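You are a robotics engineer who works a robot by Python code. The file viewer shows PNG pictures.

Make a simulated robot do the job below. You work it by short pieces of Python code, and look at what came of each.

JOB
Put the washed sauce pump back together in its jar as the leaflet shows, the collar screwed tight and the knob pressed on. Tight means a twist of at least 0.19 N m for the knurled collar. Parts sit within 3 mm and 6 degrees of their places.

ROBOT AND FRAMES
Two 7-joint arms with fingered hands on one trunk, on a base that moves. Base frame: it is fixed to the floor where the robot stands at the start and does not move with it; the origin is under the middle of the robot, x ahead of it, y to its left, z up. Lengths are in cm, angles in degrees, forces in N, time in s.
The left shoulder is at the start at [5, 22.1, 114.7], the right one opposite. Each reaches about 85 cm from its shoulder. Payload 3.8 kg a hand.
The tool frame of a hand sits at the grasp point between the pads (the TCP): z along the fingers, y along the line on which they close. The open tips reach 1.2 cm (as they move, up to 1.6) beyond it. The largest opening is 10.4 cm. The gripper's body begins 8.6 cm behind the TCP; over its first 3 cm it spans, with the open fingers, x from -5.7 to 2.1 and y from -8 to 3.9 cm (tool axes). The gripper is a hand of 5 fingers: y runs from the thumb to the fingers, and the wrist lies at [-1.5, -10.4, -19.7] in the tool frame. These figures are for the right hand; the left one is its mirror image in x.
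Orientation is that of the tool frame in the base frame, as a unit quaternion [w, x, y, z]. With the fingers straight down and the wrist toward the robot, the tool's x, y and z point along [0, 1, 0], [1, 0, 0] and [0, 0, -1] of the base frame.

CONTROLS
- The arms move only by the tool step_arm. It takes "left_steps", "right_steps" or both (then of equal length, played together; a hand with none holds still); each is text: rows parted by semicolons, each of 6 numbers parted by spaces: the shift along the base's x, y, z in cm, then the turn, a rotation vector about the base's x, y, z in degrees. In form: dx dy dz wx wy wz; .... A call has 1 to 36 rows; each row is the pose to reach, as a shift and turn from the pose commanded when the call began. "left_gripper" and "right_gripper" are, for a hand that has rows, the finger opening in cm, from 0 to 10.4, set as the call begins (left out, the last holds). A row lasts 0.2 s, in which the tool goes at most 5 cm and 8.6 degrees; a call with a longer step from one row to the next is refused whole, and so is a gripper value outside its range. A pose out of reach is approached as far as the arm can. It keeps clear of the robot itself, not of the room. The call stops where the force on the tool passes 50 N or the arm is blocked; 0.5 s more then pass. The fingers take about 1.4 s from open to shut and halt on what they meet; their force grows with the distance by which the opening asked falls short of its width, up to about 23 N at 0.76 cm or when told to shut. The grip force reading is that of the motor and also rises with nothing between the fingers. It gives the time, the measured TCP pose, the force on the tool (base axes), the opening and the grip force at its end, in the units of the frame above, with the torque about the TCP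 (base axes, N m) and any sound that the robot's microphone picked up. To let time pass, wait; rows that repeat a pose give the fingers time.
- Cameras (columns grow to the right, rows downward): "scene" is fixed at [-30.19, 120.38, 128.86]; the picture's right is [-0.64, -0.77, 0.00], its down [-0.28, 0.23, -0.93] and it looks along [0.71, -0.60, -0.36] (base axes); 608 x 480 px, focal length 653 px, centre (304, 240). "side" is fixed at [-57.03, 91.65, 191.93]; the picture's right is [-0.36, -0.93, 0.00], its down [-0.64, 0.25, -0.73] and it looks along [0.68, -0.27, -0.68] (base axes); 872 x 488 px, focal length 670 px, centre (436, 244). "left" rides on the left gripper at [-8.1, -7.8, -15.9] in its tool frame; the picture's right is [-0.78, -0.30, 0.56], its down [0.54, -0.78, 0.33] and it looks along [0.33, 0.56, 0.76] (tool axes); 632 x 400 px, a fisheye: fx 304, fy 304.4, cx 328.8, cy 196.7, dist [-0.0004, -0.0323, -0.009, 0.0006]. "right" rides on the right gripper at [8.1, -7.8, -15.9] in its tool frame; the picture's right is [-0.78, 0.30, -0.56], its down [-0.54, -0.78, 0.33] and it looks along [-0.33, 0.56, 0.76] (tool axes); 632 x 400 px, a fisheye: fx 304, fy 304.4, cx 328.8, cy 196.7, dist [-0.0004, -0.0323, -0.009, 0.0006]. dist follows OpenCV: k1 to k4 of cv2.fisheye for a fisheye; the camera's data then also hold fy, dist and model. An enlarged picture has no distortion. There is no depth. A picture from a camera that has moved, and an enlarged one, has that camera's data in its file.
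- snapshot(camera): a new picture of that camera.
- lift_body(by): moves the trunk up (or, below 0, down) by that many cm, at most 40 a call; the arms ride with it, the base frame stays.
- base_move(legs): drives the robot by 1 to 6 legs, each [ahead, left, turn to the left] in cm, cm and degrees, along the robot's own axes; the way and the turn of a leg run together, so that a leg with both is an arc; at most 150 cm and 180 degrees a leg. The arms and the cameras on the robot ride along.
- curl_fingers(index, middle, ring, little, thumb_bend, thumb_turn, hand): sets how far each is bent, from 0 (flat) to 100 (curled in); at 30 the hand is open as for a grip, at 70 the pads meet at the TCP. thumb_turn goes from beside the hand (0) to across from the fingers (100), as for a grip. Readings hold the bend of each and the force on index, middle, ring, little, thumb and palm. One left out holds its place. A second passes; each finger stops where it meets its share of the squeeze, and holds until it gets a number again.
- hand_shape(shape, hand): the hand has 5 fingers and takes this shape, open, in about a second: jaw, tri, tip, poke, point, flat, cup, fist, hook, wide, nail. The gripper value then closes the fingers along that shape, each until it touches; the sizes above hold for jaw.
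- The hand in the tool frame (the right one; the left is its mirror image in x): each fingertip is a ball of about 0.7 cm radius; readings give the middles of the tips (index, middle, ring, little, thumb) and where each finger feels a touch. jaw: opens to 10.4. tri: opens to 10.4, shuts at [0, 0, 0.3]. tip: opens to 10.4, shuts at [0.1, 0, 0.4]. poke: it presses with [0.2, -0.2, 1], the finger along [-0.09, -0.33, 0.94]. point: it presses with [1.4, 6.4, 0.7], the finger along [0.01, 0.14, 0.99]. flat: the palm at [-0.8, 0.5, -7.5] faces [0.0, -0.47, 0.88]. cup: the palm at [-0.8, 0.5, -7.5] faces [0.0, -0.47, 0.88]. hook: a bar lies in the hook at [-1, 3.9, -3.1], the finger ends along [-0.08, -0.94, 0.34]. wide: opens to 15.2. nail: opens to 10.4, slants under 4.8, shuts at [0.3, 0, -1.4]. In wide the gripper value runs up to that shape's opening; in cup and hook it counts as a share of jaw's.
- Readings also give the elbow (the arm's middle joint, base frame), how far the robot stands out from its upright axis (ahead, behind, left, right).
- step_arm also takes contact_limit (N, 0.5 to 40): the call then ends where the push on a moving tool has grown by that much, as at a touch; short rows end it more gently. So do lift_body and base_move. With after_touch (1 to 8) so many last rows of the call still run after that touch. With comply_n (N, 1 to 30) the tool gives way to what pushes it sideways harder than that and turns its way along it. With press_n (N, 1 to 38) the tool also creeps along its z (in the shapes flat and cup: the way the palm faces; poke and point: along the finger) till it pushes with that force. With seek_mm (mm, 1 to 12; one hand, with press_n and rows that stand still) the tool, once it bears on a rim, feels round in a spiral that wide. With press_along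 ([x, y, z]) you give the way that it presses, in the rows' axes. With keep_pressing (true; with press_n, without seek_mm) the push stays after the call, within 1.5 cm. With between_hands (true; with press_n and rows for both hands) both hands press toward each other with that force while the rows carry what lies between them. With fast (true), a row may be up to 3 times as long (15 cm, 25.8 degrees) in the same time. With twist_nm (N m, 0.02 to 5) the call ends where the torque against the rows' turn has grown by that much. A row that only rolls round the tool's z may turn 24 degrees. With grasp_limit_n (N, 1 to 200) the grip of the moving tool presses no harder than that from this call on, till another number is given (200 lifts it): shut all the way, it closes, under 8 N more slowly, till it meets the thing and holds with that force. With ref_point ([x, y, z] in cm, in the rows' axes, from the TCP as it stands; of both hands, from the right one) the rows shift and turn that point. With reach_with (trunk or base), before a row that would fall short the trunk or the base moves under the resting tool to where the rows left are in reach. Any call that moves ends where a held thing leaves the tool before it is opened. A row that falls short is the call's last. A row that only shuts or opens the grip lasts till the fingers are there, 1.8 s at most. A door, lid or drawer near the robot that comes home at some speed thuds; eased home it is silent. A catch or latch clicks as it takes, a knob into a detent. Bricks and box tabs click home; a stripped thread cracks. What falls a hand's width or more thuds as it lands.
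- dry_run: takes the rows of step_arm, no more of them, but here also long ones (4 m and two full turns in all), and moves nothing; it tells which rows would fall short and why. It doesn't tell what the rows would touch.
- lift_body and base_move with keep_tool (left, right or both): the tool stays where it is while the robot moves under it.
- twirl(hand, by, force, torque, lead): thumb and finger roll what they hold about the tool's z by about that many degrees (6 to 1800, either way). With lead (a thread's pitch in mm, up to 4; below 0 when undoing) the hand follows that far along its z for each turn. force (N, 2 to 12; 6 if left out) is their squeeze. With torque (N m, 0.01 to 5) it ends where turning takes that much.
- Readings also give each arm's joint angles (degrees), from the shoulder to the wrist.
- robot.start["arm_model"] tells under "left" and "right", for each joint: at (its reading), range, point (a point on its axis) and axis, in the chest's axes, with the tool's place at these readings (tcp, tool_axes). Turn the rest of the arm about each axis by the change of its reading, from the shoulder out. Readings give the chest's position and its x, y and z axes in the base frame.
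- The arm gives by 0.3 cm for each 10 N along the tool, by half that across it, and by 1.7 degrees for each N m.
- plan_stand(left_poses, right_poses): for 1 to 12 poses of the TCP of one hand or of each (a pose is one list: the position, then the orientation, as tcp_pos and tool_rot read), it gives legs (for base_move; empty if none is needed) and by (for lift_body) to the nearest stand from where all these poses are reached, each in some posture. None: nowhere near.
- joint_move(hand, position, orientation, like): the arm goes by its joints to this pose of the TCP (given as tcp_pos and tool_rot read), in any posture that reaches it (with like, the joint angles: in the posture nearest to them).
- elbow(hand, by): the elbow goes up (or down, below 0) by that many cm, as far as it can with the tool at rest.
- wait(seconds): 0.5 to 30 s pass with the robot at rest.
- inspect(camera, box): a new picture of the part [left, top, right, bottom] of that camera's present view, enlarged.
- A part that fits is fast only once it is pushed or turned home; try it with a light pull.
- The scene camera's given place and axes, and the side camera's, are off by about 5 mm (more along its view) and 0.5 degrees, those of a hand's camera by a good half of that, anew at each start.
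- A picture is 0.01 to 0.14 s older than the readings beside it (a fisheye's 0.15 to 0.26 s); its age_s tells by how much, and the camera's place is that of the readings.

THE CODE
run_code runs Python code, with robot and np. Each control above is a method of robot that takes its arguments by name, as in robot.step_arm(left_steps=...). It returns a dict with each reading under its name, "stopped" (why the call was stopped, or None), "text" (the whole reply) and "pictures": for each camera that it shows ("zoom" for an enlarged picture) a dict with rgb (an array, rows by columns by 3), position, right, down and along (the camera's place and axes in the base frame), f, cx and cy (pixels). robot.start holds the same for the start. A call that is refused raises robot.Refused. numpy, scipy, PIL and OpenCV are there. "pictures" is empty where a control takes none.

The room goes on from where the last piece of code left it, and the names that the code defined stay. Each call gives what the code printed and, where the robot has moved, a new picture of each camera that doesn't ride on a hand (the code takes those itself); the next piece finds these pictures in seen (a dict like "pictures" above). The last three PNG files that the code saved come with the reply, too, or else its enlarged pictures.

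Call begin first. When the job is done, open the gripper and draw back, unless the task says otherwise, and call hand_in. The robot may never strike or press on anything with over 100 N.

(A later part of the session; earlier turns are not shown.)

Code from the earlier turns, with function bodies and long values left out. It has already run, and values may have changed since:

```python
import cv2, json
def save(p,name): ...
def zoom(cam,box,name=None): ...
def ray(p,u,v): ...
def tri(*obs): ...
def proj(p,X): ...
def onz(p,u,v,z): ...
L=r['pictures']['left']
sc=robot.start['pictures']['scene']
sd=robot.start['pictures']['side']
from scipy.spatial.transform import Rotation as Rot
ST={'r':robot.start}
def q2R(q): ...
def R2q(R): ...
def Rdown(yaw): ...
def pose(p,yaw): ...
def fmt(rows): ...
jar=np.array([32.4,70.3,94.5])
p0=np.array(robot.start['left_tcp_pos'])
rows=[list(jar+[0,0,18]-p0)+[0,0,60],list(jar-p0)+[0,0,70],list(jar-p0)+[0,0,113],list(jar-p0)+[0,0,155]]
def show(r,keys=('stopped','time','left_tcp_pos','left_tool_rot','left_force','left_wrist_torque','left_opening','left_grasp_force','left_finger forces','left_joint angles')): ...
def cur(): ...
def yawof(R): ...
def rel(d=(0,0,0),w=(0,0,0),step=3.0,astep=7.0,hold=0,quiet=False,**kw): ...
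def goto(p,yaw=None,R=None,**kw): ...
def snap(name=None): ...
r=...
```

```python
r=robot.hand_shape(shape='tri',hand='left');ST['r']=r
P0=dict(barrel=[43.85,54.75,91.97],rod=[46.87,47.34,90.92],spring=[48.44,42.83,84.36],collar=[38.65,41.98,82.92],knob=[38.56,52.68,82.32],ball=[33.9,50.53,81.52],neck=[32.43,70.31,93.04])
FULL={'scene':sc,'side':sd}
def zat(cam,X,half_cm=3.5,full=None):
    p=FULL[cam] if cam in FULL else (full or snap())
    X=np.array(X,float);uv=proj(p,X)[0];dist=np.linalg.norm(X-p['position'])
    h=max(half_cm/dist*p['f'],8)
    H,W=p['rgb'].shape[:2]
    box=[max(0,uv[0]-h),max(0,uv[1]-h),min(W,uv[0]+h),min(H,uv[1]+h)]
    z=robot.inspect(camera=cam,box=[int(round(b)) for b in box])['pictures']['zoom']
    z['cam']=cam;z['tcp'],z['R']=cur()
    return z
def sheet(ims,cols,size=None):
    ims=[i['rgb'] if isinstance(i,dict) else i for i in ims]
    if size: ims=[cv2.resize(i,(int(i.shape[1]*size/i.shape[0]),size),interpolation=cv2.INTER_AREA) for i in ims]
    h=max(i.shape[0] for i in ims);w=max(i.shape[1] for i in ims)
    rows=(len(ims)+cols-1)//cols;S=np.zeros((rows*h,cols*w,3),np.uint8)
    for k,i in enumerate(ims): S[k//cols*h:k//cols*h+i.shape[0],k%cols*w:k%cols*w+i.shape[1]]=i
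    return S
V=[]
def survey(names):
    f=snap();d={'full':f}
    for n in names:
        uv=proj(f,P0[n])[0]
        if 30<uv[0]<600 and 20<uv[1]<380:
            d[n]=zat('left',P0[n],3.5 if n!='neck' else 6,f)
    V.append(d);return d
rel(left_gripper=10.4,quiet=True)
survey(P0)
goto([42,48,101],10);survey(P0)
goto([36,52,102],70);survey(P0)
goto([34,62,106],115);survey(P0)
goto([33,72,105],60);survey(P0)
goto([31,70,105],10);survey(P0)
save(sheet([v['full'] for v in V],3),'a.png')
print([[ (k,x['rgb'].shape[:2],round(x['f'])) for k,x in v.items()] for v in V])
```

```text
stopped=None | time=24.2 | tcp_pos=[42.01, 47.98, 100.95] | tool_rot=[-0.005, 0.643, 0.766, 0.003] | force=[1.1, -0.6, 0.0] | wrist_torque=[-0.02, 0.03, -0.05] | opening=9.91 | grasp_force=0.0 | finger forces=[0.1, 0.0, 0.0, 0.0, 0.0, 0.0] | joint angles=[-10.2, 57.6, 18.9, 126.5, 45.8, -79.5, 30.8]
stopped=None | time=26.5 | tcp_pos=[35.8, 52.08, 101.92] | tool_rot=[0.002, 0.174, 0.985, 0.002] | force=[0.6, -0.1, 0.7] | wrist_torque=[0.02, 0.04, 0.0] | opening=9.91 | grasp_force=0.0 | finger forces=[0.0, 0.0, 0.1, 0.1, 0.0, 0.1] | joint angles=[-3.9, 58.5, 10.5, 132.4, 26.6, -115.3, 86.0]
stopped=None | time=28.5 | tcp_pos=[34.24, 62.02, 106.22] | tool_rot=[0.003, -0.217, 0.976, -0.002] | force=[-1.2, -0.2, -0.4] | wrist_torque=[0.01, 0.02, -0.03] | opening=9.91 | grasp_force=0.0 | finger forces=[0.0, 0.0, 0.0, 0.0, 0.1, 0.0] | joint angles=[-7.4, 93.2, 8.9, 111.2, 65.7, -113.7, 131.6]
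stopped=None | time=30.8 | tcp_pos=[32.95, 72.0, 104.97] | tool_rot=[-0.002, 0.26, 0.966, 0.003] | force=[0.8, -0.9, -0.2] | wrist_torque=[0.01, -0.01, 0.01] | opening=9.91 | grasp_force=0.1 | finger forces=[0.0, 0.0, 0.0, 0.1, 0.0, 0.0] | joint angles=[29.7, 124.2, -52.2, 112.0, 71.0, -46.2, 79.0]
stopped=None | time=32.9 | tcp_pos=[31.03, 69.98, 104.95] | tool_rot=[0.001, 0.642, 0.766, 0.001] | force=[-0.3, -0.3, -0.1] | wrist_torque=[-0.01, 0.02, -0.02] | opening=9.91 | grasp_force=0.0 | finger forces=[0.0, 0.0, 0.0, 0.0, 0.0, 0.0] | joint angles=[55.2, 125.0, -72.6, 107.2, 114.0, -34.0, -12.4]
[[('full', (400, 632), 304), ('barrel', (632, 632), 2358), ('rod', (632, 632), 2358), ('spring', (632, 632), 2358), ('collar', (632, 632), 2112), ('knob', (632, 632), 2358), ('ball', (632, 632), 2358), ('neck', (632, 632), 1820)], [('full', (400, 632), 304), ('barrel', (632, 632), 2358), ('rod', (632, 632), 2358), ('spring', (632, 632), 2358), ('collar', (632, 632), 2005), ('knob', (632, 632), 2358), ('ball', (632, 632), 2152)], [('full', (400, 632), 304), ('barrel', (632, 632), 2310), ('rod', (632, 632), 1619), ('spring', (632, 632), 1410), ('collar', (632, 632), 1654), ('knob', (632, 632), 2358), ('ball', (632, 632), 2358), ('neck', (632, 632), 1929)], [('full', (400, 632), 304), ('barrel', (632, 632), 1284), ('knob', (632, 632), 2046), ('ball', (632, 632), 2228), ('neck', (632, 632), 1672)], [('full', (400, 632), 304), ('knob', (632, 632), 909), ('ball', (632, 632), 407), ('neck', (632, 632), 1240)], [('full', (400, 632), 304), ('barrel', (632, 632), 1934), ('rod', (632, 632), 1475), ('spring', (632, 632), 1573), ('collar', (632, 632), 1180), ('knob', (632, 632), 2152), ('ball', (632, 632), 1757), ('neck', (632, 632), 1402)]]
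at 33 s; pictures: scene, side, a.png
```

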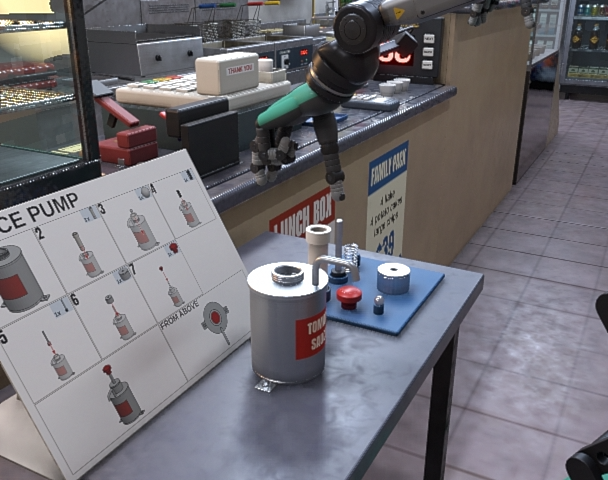

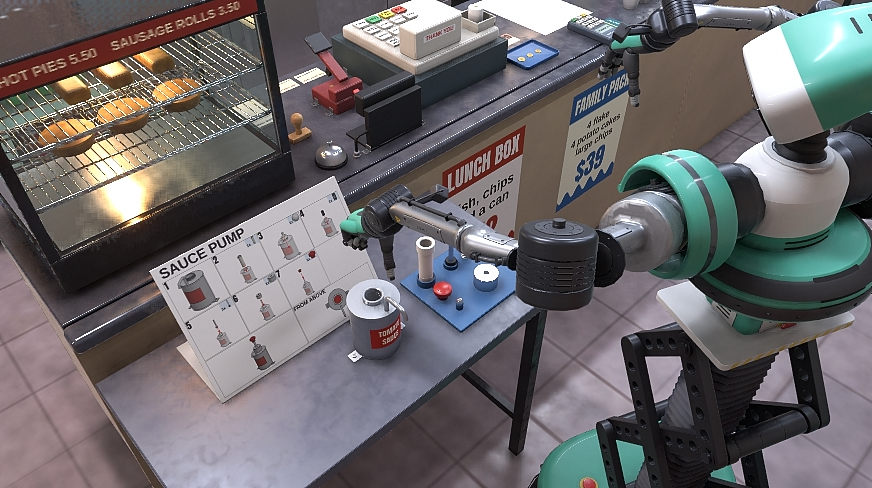

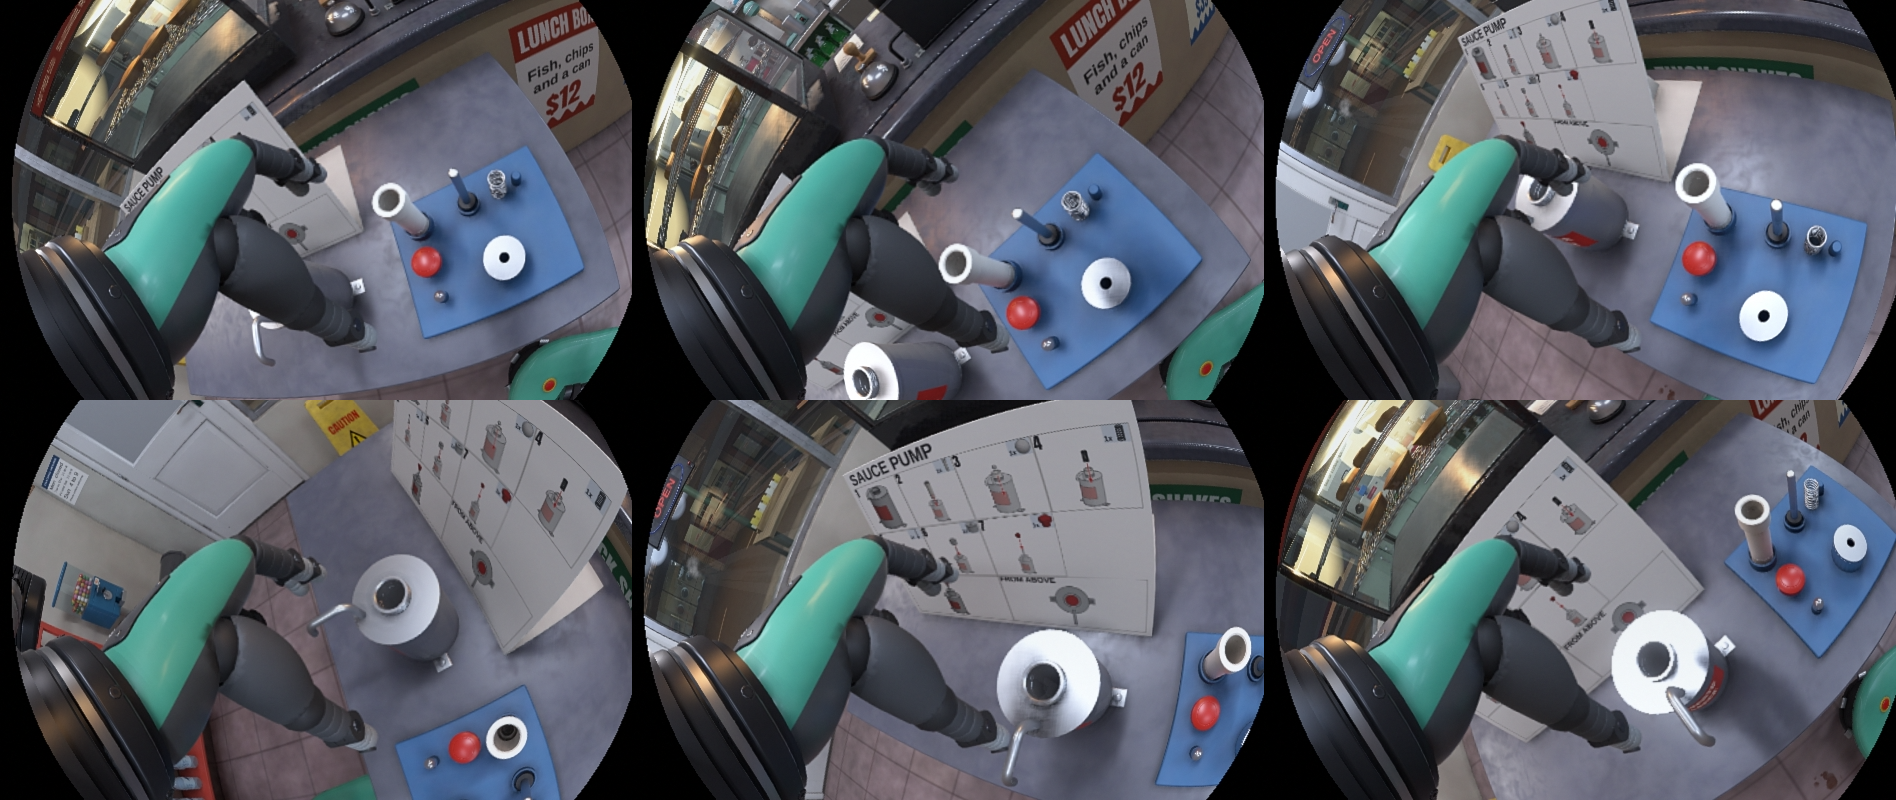

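```python
F={}
for cam in ('scene','side'):
    F[cam]={n:zat(cam,P0[n],3.5 if n!='neck' else 6) for n in P0}
OB={n:[v[n] for v in V if n in v]+[F['scene'][n],F['side'][n]] for n in P0}
def crop(z):
    im=z['rgb'];h,w=im.shape[:2];x0=(w-h)//2
    z=dict(z);z['rgb']=np.ascontiguousarray(im[:,x0:x0+h]);z['cx']=z['cx']-x0;return z
for n in OB: OB[n]=[crop(z) for z in OB[n]]
save(sheet(OB['barrel'],4,450),'a.png');save(sheet(OB['neck'],4,450),'b.png');save(sheet(OB['collar'],3,450),'c.png')
```

```text
at 33 s; pictures: a.png, b.png, c.png
```

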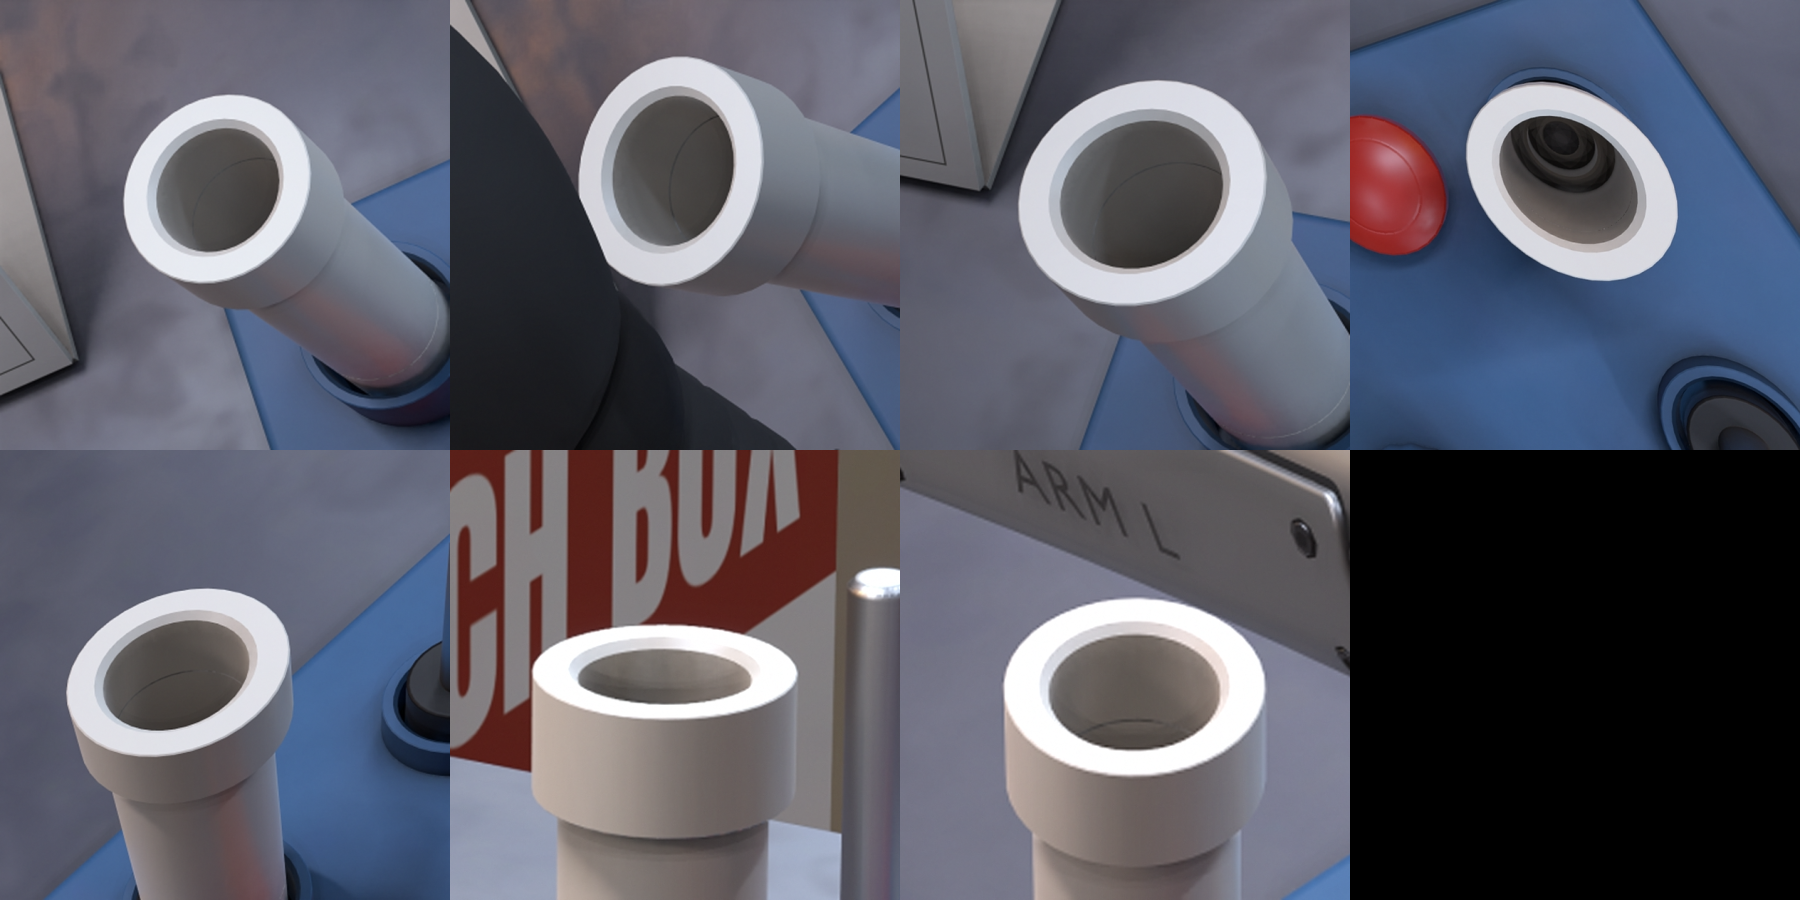

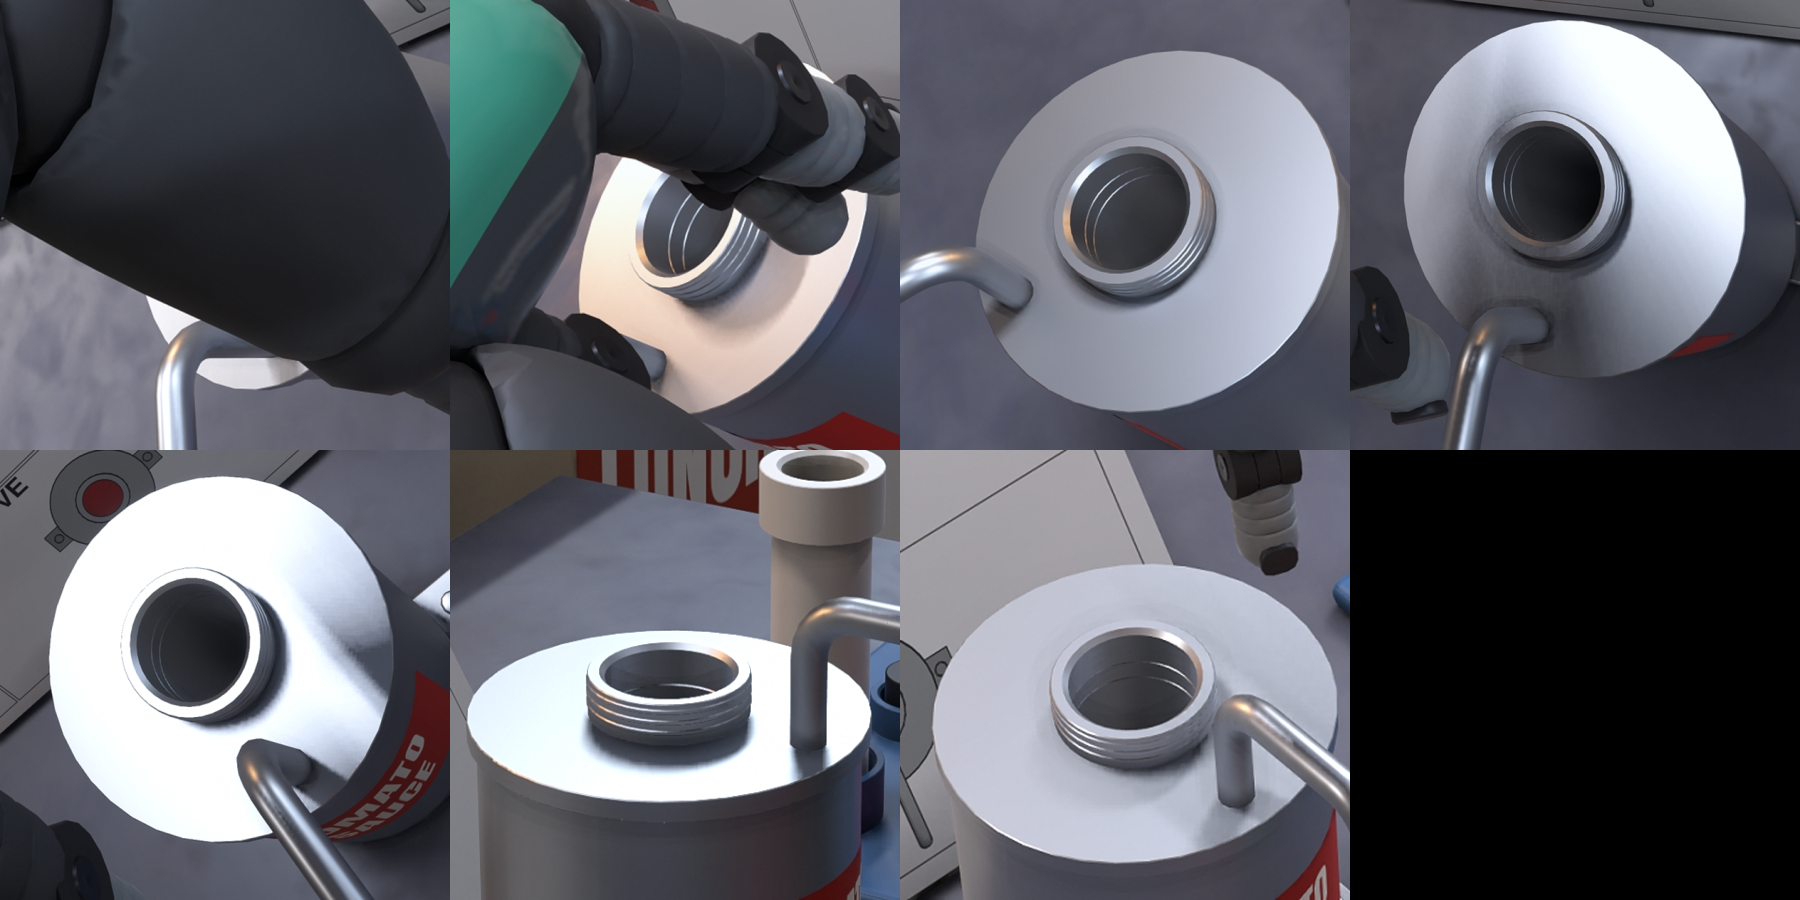

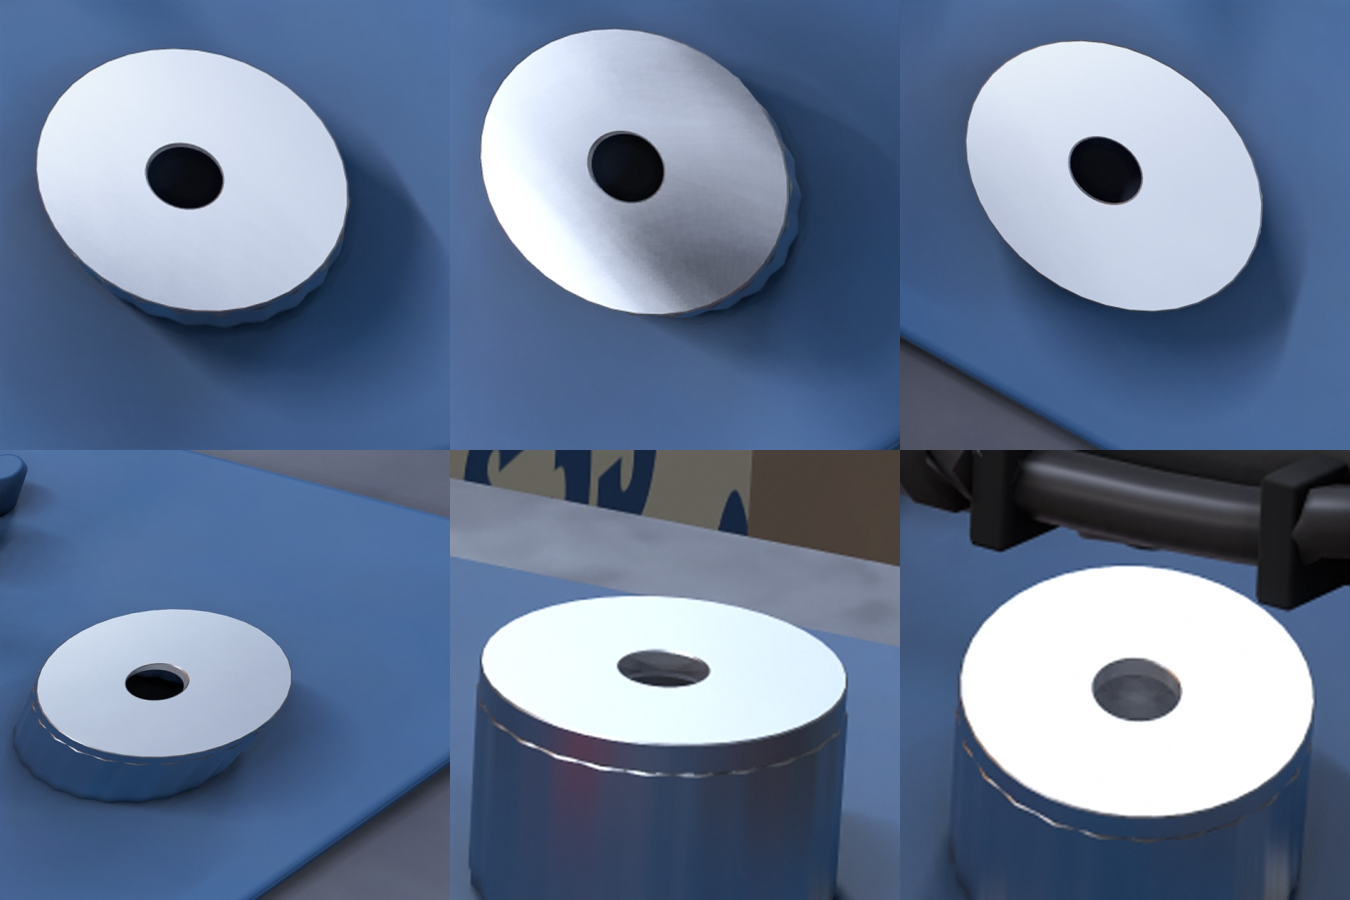

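```python
from scipy.optimize import least_squares
from scipy.ndimage import map_coordinates, gaussian_filter
CAL={'left':np.zeros(6),'scene':np.zeros(6),'side':np.zeros(6)}
def cal(z,C=None,cam=None):
    C=C or CAL;c=C[cam or z['cam']]
    M=np.array([z['right'],z['down'],z['along']],float).T
    U,_,Vt=np.linalg.svd(M);M=U@Vt
    z=dict(z);z['position']=np.array(z['position'])+M@c[:3]
    M2=M@Rot.from_rotvec(c[3:],degrees=True).as_matrix()
    z['right'],z['down'],z['along']=M2.T;return z
def circ(c,r,n=90,a0=0,a1=360,axis=None):
    t=np.radians(np.linspace(a0,a1,n,endpoint=False))
    P=np.stack([np.cos(t),np.sin(t),0*t],1)*r
    if axis is not None:
        axis=np.array(axis,float)/np.linalg.norm(axis);v=np.cross([0,0,1],axis);P=Rot.from_rotvec(v).apply(P)
    return np.array(c,float)+P
def gray(z,s=1.2): return gaussian_filter(z['rgb'].astype(float).mean(2),s)
def edges(z,c,r,sign=1,search=50,win=5,a0=0,a1=360,g=None):
    # sign=+1: brighter inside
    zc=cal(z);g=gray(z) if g is None else g
    uv=proj(zc,circ(c,r,90,a0,a1));uv2=proj(zc,circ(c,r*1.02,90,a0,a1));uv3=proj(zc,circ(c,r,90,a0+1,a1+1))
    t=uv3-uv;n=np.stack([t[:,1],-t[:,0]],1);n/=np.linalg.norm(n,axis=1)[:,None];n*=np.sign(((uv2-uv)*n).sum(1))[:,None]
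    S=lambda P:map_coordinates(g,[P[...,1],P[...,0]],order=1,mode='nearest')
    def D(P,nn,d):
        v=(S(P-nn*d)-S(P+nn*d)); return np.abs(v) if sign==0 else v*sign
    if search:
        o=np.arange(-search,search+1,2.);O=np.stack(np.meshgrid(o,o),-1).reshape(-1,1,2)
        s=np.clip(D(uv[None]+O,n[None],3),-30,60).mean(1);uv=uv+O[s.argmax()]
    k=np.arange(-win,win+.01,.25);P=uv[:,None]+k[None,:,None]*n[:,None]
    s=D(P,n[:,None],1);j=s.argmax(1);ok=(s.max(1)>5)&(j>0)&(j<len(k)-1)
    return P[np.arange(len(uv)),j][ok]
def cres(zc,E,c,r):
    x=(E[:,0]-zc['cx'])/zc['f'];y=(E[:,1]-zc['cy'])/zc['f']
    d=x[:,None]*zc['right']+y[:,None]*zc['down']+zc['along'];o=zc['position']
    Q=o+d*((c[2]-o[2])/d[:,2])[:,None]
    return np.hypot(Q[:,0]-c[0],Q[:,1]-c[1])-r
CI={'barrel':[43.85,54.75,91.97,1.95],'collar':[38.65,41.98,82.92,2.62],'lid':[32.37,70.35,91.75,5.2]}
SRC={'barrel':OB['barrel'],'collar':OB['collar'],'lid':OB['neck'][2:]}
def BA(search,win):
    ED=[(n,z,edges(z,CI[n][:3],CI[n][3],1,search,win)) for n in CI for z in SRC[n]]
    names=list(CI)
    def f(x,split=False):
        C={'left':x[:6],'scene':x[6:12],'side':x[12:18]};out=[]
        for n,z,E in ED:
            c=x[18+4*names.index(n):][:4];out.append(cres(cal(z,C),E,c[:3],c[3])/0.03/np.sqrt(len(E)/6))
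        if split: return out
        out+= [x[:3]/0.3,x[3:6]/0.3,x[6:9]/0.6,x[9:12]/0.5,x[12:15]/0.6,x[15:18]/0.5]
        return np.concatenate(out)
    x0=np.concatenate([CAL['left'],CAL['scene'],CAL['side']]+[CI[n] for n in names])
    s=least_squares(f,x0,loss='soft_l1',f_scale=0.6);x=s.x
    CAL.update(left=x[:6],scene=x[6:12],side=x[12:18])
    for i,n in enumerate(names): CI[n]=x[18+4*i:22+4*i]
    print({k:v.round(2).tolist() for k,v in CAL.items()},{k:v.round(2).tolist() for k,v in CI.items()})
    print([(n[0],z['cam'][:2],len(E),round(float(np.median(np.abs(o))*0.03*np.sqrt(len(E)/6)),3)) for (n,z,E),o in zip(ED,f(x,True))])
BA(80,9);BA(20,5);BA(14,4)
def draw(z,circles=(),pts=(),col=(0,255,0)):
    im=z['rgb'].copy();zc=cal(z)
    for c in circles:
        uv=proj(zc,circ(c[:3],c[3],72))
        for u in uv: cv2.circle(im,(int(round(u[0]*16)),int(round(u[1]*16))),16,col,-1,cv2.LINE_AA,4)
    for p in pts:
        u=proj(zc,p)[0];cv2.drawMarker(im,(int(round(u[0])),int(round(u[1]))),(255,255,0),cv2.MARKER_CROSS,12,1)
    return im
save(sheet([draw(z,[CI[n]]) for n in CI for z in SRC[n]],6,320),'a.png')
```

```text
{'left': [0.57, 0.22, 0.63, -0.22, -0.01, 0.01], 'scene': [0.34, 0.24, 0.32, -0.39, -0.4, -0.4], 'side': [0.06, -0.02, -0.07, -0.06, -0.24, -0.3]} {'barrel': [44.68, 54.86, 90.85, 2.05], 'collar': [39.33, 42.08, 81.91, 2.78], 'lid': [32.81, 70.58, 91.01, 5.43]}
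[('b', 'le', 90, 0.053), ('b', 'le', 90, 0.05), ('b', 'le', 65, 0.036), ('b', 'le', 48, 0.032), ('b', 'le', 90, 0.025), ('b', 'sc', 86, 0.011), ('b', 'si', 89, 0.01), ('c', 'le', 52, 0.052), ('c', 'le', 56, 0.032), ('c', 'le', 47, 0.012), ('c', 'le', 72, 0.017), ('c', 'sc', 59, 0.008), ('c', 'si', 52, 0.006), ('l', 'le', 40, 0.02), ('l', 'le', 44, 0.122), ('l', 'le', 52, 0.023), ('l', 'sc', 65, 0.014), ('l', 'si', 45, 0.012)]
{'left': [0.59, 0.31, 0.63, -0.08, -0.06, -0.02], 'scene': [0.36, 0.26, 0.41, -0.37, -0.41, -0.36], 'side': [0.12, 0.09, 0.02, -0.02, -0.27, -0.27]} {'barrel': [44.66, 54.87, 90.87, 2.05], 'collar': [39.33, 42.1, 81.92, 2.78], 'lid': [32.8, 70.56, 91.03, 5.43]}
[('b', 'le', 90, 0.047), ('b', 'le', 85, 0.054), ('b', 'le', 90, 0.038), ('b', 'le', 90, 0.029), ('b', 'le', 90, 0.023), ('b', 'sc', 89, 0.011), ('b', 'si', 90, 0.008), ('c', 'le', 90, 0.06), ('c', 'le', 90, 0.041), ('c', 'le', 90, 0.014), ('c', 'le', 90, 0.017), ('c', 'sc', 90, 0.009), ('c', 'si', 90, 0.005), ('l', 'le', 84, 0.026), ('l', 'le', 80, 0.109), ('l', 'le', 89, 0.021), ('l', 'sc', 86, 0.011), ('l', 'si', 87, 0.009)]
{'left': [0.57, 0.3, 0.62, -0.08, -0.05, -0.02], 'scene': [0.33, 0.25, 0.41, -0.36, -0.39, -0.35], 'side': [0.09, 0.09, 0.02, -0.01, -0.25, -0.27]} {'barrel': [44.66, 54.87, 90.89, 2.05], 'collar': [39.32, 42.1, 81.95, 2.78], 'lid': [32.8, 70.56, 91.05, 5.43]}
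[('b', 'le', 90, 0.046), ('b', 'le', 83, 0.057), ('b', 'le', 90, 0.037), ('b', 'le', 90, 0.028), ('b', 'le', 90, 0.022), ('b', 'sc', 89, 0.011), ('b', 'si', 90, 0.008), ('c', 'le', 90, 0.056), ('c', 'le', 90, 0.039), ('c', 'le', 90, 0.014), ('c', 'le', 90, 0.019), ('c', 'sc', 90, 0.01), ('c', 'si', 90, 0.004), ('l', 'le', 84, 0.027), ('l', 'le', 80, 0.106), ('l', 'le', 88, 0.021), ('l', 'sc', 87, 0.012), ('l', 'si', 88, 0.008)]
at 33 s; pictures: a.png
```

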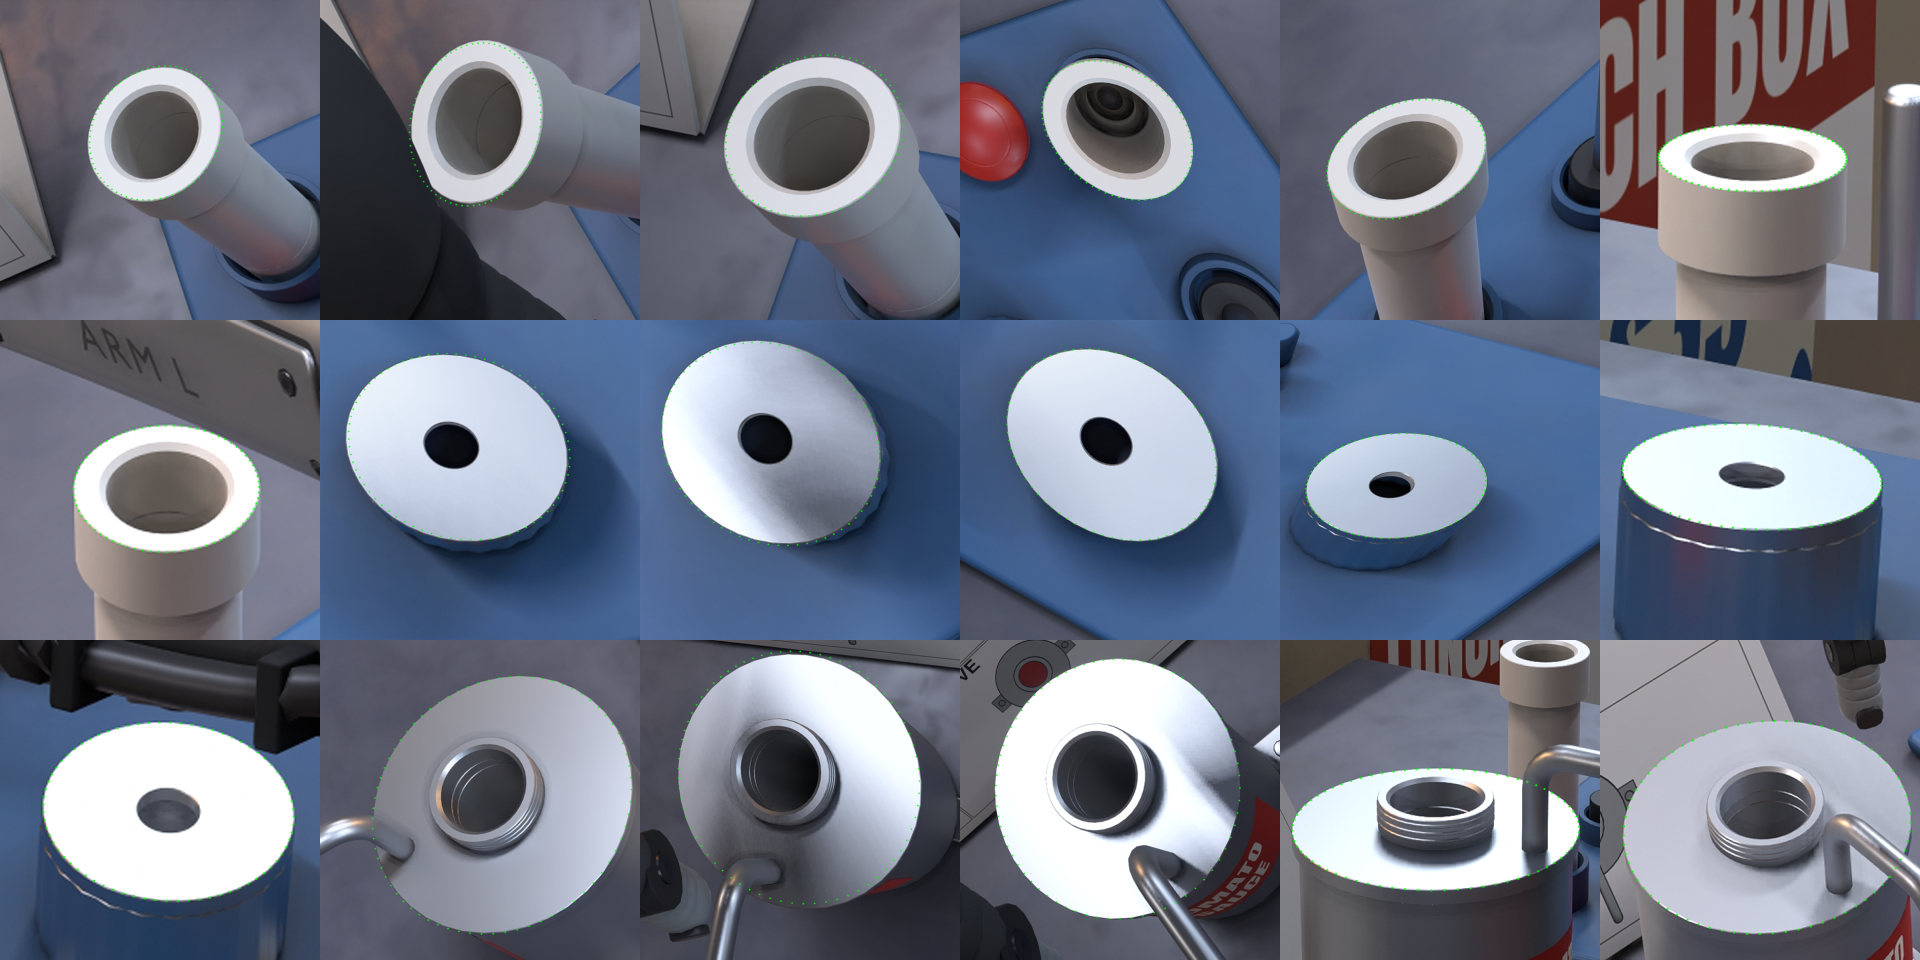

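```python
def tilt(yaw,rx=0,ry=0): return Rdown(yaw)*Rot.from_euler('xy',[rx,ry],degrees=True)
N3=['barrel','collar','neck','rod','spring','knob','ball']
n0=len(V)
for p,R_ in [([33,66,106],tilt(30,0,28)),([33,62,107],tilt(30,0,-25)),([35,58,106],tilt(30,25,0)),([38,58,105],tilt(40,-25,0)),([42,50,103],tilt(0,-20,25)),([36,64,104],tilt(80,-20,20))]:
    goto(p,R=R_);survey(N3)
save(sheet([v['full'] for v in V[n0:]],3),'a.png')
```

```text
stopped=None | time=34.4 | tcp_pos=[33.0, 65.88, 105.91] | tool_rot=[-0.211, 0.485, 0.84, 0.121] | force=[0.1, 0.4, -0.9] | wrist_torque=[-0.04, 0.01, 0.01] | opening=9.91 | grasp_force=0.1 | finger forces=[0.0, 0.1, 0.0, 0.0, 0.1, 0.0] | joint angles=[22.5, 124.9, -40.9, 126.1, 56.2, -57.9, 62.3]
stopped=None | time=36.5 | tcp_pos=[32.97, 62.03, 106.99] | tool_rot=[0.191, 0.487, 0.845, -0.112] | force=[-0.8, 0.6, 0.0] | wrist_torque=[0.0, 0.0, 0.01] | opening=9.91 | grasp_force=0.0 | finger forces=[0.0, 0.0, 0.0, 0.0, 0.0, 0.0] | joint angles=[60.9, 129.1, -76.3, 117.7, 118.4, -28.5, 16.4]
stopped=None | time=38.2 | tcp_pos=[34.89, 58.17, 106.02] | tool_rot=[-0.111, 0.489, 0.846, -0.184] | force=[-0.1, -0.4, 0.3] | wrist_torque=[0.02, 0.01, 0.02] | opening=9.91 | grasp_force=0.0 | finger forces=[0.1, 0.1, 0.0, 0.0, 0.0, 0.0] | joint angles=[28.2, 110.2, -33.4, 109.0, 97.2, -69.0, 39.7]
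stopped=None | time=40.3 | tcp_pos=[38.15, 57.88, 105.11] | tool_rot=[0.094, 0.413, 0.884, 0.197] | force=[0.0, 0.3, 0.0] | wrist_torque=[0.03, -0.02, 0.01] | opening=9.91 | grasp_force=0.1 | finger forces=[0.0, 0.1, 0.1, 0.0, 0.1, 0.0] | joint angles=[37.3, 116.4, -59.6, 139.6, 15.0, -60.2, 110.8]
stopped=None | time=42.2 | tcp_pos=[41.93, 49.93, 103.01] | tool_rot=[-0.031, 0.707, 0.653, 0.27] | force=[0.3, -0.2, -0.5] | wrist_torque=[-0.03, -0.01, -0.04] | opening=9.91 | grasp_force=0.2 | finger forces=[0.0, 0.0, 0.1, 0.0, 0.0, 0.0] | joint angles=[26.4, 109.4, -48.5, 138.5, 9.6, -46.3, 73.4]
stopped=None | time=45.2 | tcp_pos=[35.91, 64.07, 103.96] | tool_rot=[-0.157, 0.115, 0.964, 0.183] | force=[-0.1, -0.1, 0.2] | wrist_torque=[0.01, 0.01, 0.0] | opening=9.91 | grasp_force=0.0 | finger forces=[0.0, 0.1, 0.0, 0.1, 0.1, 0.0] | joint angles=[32.2, 83.1, -38.2, 115.4, 28.3, -114.3, 88.9]
at 45 s; pictures: scene, side, a.png
```

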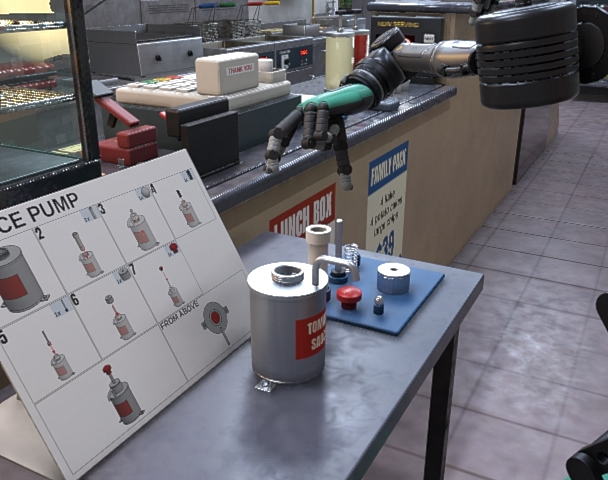

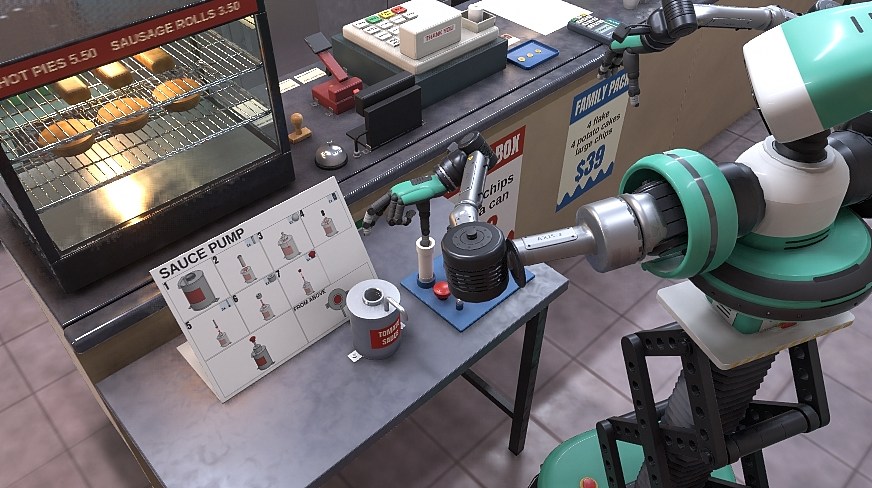

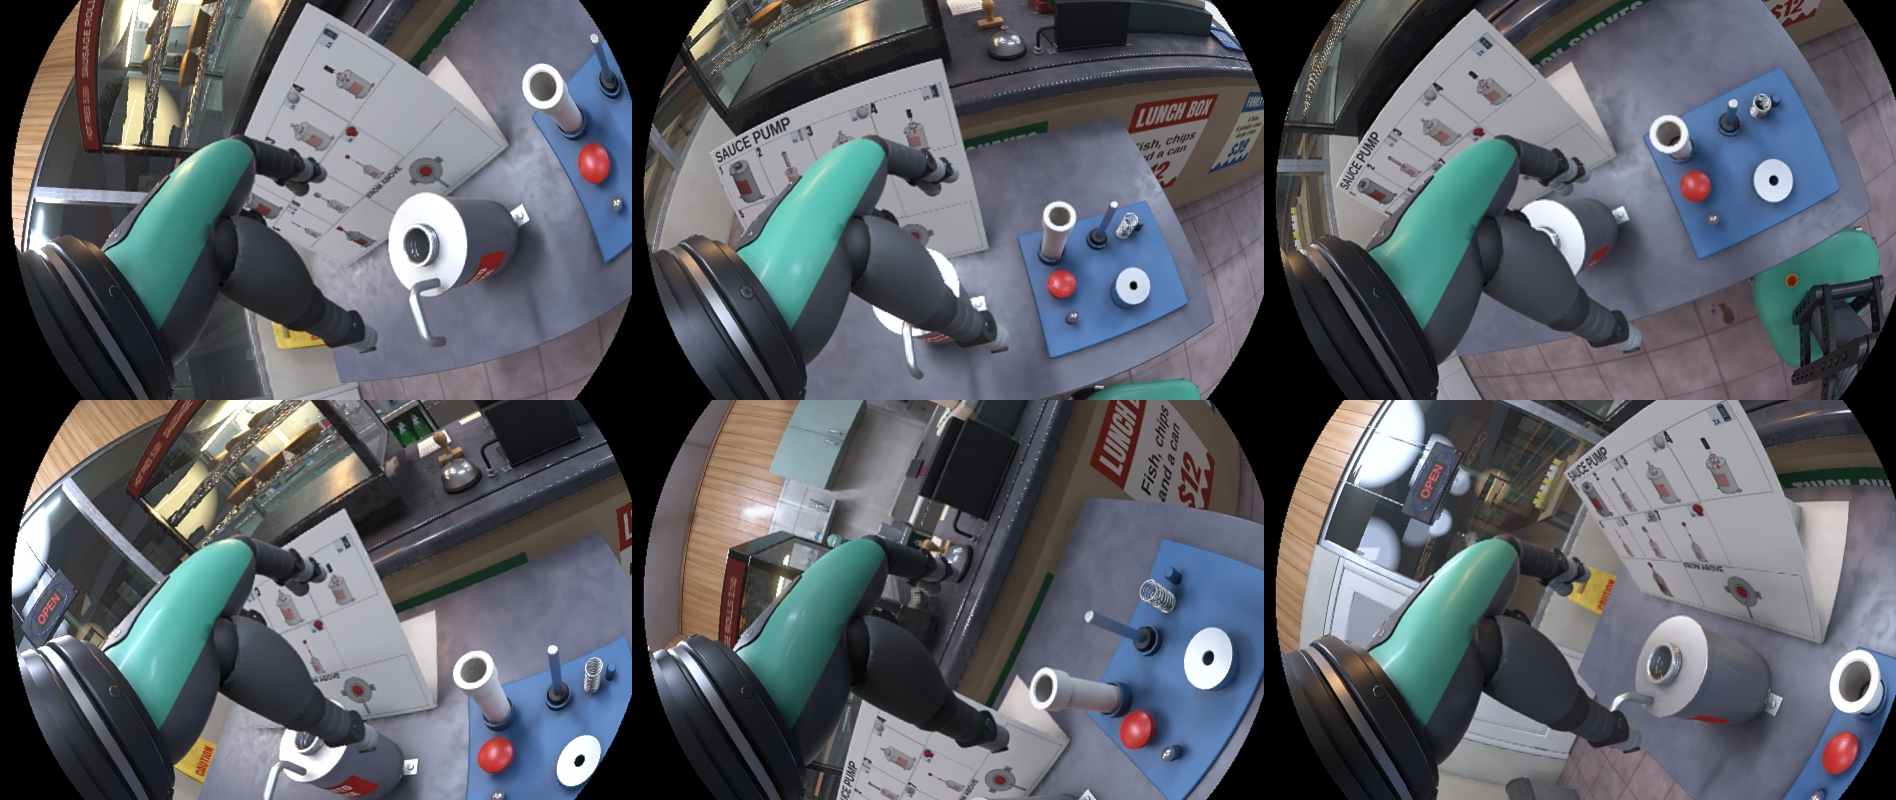

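```python
for i,v in enumerate(V):
    for n,z in v.items(): z['vi']=i
OB={n:[crop(v[n]) for v in V if n in v]+[crop(F['scene'][n]),crop(F['side'][n])] for n in P0}
SRC={'barrel':OB['barrel'],'collar':OB['collar'],'lid':[z for z in OB['neck'] if z.get('vi') not in (0,2,7,8,9)]}
VN=np.zeros((len(V),6))
def vcal(z,C,vn):
    zc=cal(z,C)
    if 'vi' in z:
        e=vn[z['vi']];Q=Rot.from_rotvec(e[3:],degrees=True).as_matrix()
        zc['position']=z['tcp']+e[:3]+Q@(zc['position']-z['tcp'])
        for k in('right','down','along'): zc[k]=Q@zc[k]
    return zc
def BA2(search,win,sp=0.04,sr=0.2):
    global VN
    ED=[(n,z,edges(z,CI[n][:3],CI[n][3],1,search,win)) for n in CI for z in SRC[n]]
    ED=[e for e in ED if len(e[2])>55]
    names=list(CI);m=18+4*len(names)
    def f(x,split=False):
        C={'left':x[:6],'scene':x[6:12],'side':x[12:18]};out=[];vn=x[m:].reshape(-1,6)
        for n,z,E in ED:
            c=x[18+4*names.index(n):][:4];e=cres(vcal(z,C,vn),E,c[:3],c[3])
            if split: out.append(e);continue
            e=e/0.012;e=np.sign(e)*np.sqrt(2*(np.sqrt(1+e*e)-1));out.append(e/np.sqrt(len(E)/5))
        if split: return out
        out+= [x[:3]/0.25,x[3:6]/0.25,x[6:9]/0.6,x[9:12]/0.4,x[12:15]/0.6,x[15:18]/0.4,(vn[:,:3]/sp).ravel(),(vn[:,3:]/sr).ravel()]
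        return np.concatenate(out)
    x0=np.concatenate([CAL['left'],CAL['scene'],CAL['side']]+[CI[n] for n in names]+[VN.ravel()])
    s=least_squares(f,x0,max_nfev=25);x=s.x
    CAL.update(left=x[:6],scene=x[6:12],side=x[12:18]);VN=x[m:].reshape(-1,6)
    for i,n in enumerate(names): CI[n]=x[18+4*i:22+4*i]
    sd_=np.sqrt(np.diag(np.linalg.inv(s.jac.T@s.jac)))
    print({k:v.round(2).tolist() for k,v in CAL.items()},{k:v.round(2).tolist() for k,v in CI.items()});print('sd',sd_[:m].round(2))
    print([(n[0],z.get('vi',z['cam']),len(E),round(float(np.median(np.abs(o))),3)) for (n,z,E),o in zip(ED,f(x,True))])
    print(VN.std(0).round(3))
BA2(60,7);BA2(30,4)
```

```text
{'left': [0.23, 0.21, 0.14, 0.14, -0.07, -0.03], 'scene': [0.32, -0.25, 0.37, -0.3, -0.36, -0.26], 'side': [0.03, -0.05, -0.17, 0.11, -0.22, -0.19]} {'barrel': [44.6, 54.84, 91.56, 2.05], 'collar': [39.28, 42.11, 82.62, 2.78], 'lid': [32.77, 70.53, 91.71, 5.43]}
sd [0.06 0.05 0.05 0.09 0.08 0.09 0.15 0.1  0.19 0.05 0.09 0.07 0.23 0.23
 0.25 0.09 0.09 0.09 0.04 0.03 0.06 0.   0.04 0.04 0.07 0.01 0.03 0.03
 0.06 0.01]
[('b', 0, 90, 0.004), ('b', 1, 85, 0.005), ('b', 2, 90, 0.007), ('b', 3, 90, 0.004), ('b', 5, 90, 0.005), ('b', 6, 90, 0.005), ('b', 7, 90, 0.004), ('b', 8, 90, 0.006), ('b', 9, 90, 0.007), ('b', 10, 90, 0.006), ('b', 11, 89, 0.006), ('b', 'scene', 90, 0.013), ('b', 'side', 90, 0.004), ('c', 0, 90, 0.003), ('c', 1, 90, 0.005), ('c', 2, 90, 0.002), ('c', 5, 90, 0.004), ('c', 7, 90, 0.005), ('c', 8, 90, 0.004), ('c', 9, 90, 0.007), ('c', 10, 90, 0.005), ('c', 'scene', 90, 0.008), ('c', 'side', 90, 0.004), ('l', 3, 84, 0.009), ('l', 4, 80, 0.009), ('l', 5, 89, 0.008), ('l', 6, 87, 0.011), ('l', 11, 85, 0.011), ('l', 'scene', 87, 0.009), ('l', 'side', 88, 0.009)]
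[0.029 0.033 0.043 0.181 0.119 0.1  ]
{'left': [0.23, 0.21, 0.13, 0.15, -0.07, -0.03], 'scene': [0.32, -0.24, 0.37, -0.3, -0.35, -0.26], 'side': [0.02, -0.04, -0.19, 0.11, -0.21, -0.19]} {'barrel': [44.61, 54.84, 91.56, 2.05], 'collar': [39.28, 42.11, 82.62, 2.78], 'lid': [32.77, 70.53, 91.71, 5.43]}
sd [0.06 0.05 0.05 0.09 0.08 0.09 0.15 0.1  0.19 0.05 0.09 0.07 0.23 0.23
 0.25 0.09 0.09 0.09 0.04 0.03 0.06 0.   0.04 0.04 0.07 0.01 0.03 0.03
 0.06 0.01]
[('b', 0, 90, 0.005), ('b', 1, 83, 0.005), ('b', 2, 90, 0.006), ('b', 3, 90, 0.004), ('b', 5, 90, 0.005), ('b', 6, 90, 0.004), ('b', 7, 90, 0.003), ('b', 8, 89, 0.005), ('b', 9, 90, 0.006), ('b', 10, 90, 0.006), ('b', 11, 90, 0.007), ('b', 'scene', 90, 0.012), ('b', 'side', 90, 0.004), ('c', 0, 90, 0.003), ('c', 1, 90, 0.006), ('c', 2, 90, 0.003), ('c', 5, 90, 0.006), ('c', 7, 84, 0.004), ('c', 8, 90, 0.005), ('c', 9, 90, 0.005), ('c', 10, 90, 0.005), ('c', 'scene', 90, 0.008), ('c', 'side', 90, 0.004), ('l', 3, 84, 0.009), ('l', 4, 79, 0.009), ('l', 5, 88, 0.007), ('l', 6, 87, 0.01), ('l', 11, 84, 0.013), ('l', 'scene', 87, 0.011), ('l', 'side', 87, 0.008)]
[0.029 0.033 0.043 0.179 0.119 0.099]
at 45 s; pictures: none, as the robot has not moved
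```

```python
def vc(z): return vcal(z,CAL,VN)
def pick(n,vis): return [z for z in OB[n] if z.get('vi',z['cam']) in vis]
sel={'rod':pick('rod',(0,1,10,7,'scene','side')),'spring':pick('spring',(0,1,2,10,'scene','side')),'ball':pick('ball',(0,1,2,3,'scene','side')),'knob':pick('knob',(0,1,2,3,'scene','side'))}
save(sheet(sel['rod']+sel['spring'],4,480),'a.png');save(sheet(sel['ball']+sel['knob'],4,480),'b.png')
for n in sel: print(n,[(z.get('vi',z['cam']),z['rgb'].shape[0]) for z in sel[n]])
```

```text
rod [(0, 632), (1, 632), (7, 632), (10, 632), ('scene', 480), ('side', 488)]
spring [(0, 632), (1, 632), (2, 632), (10, 632), ('scene', 480), ('side', 488)]
ball [(0, 632), (1, 632), (2, 632), (3, 632), ('scene', 480), ('side', 488)]
knob [(0, 632), (1, 632), (2, 632), (3, 632), ('scene', 480), ('side', 488)]
at 45 s; pictures: a.png, b.png
```

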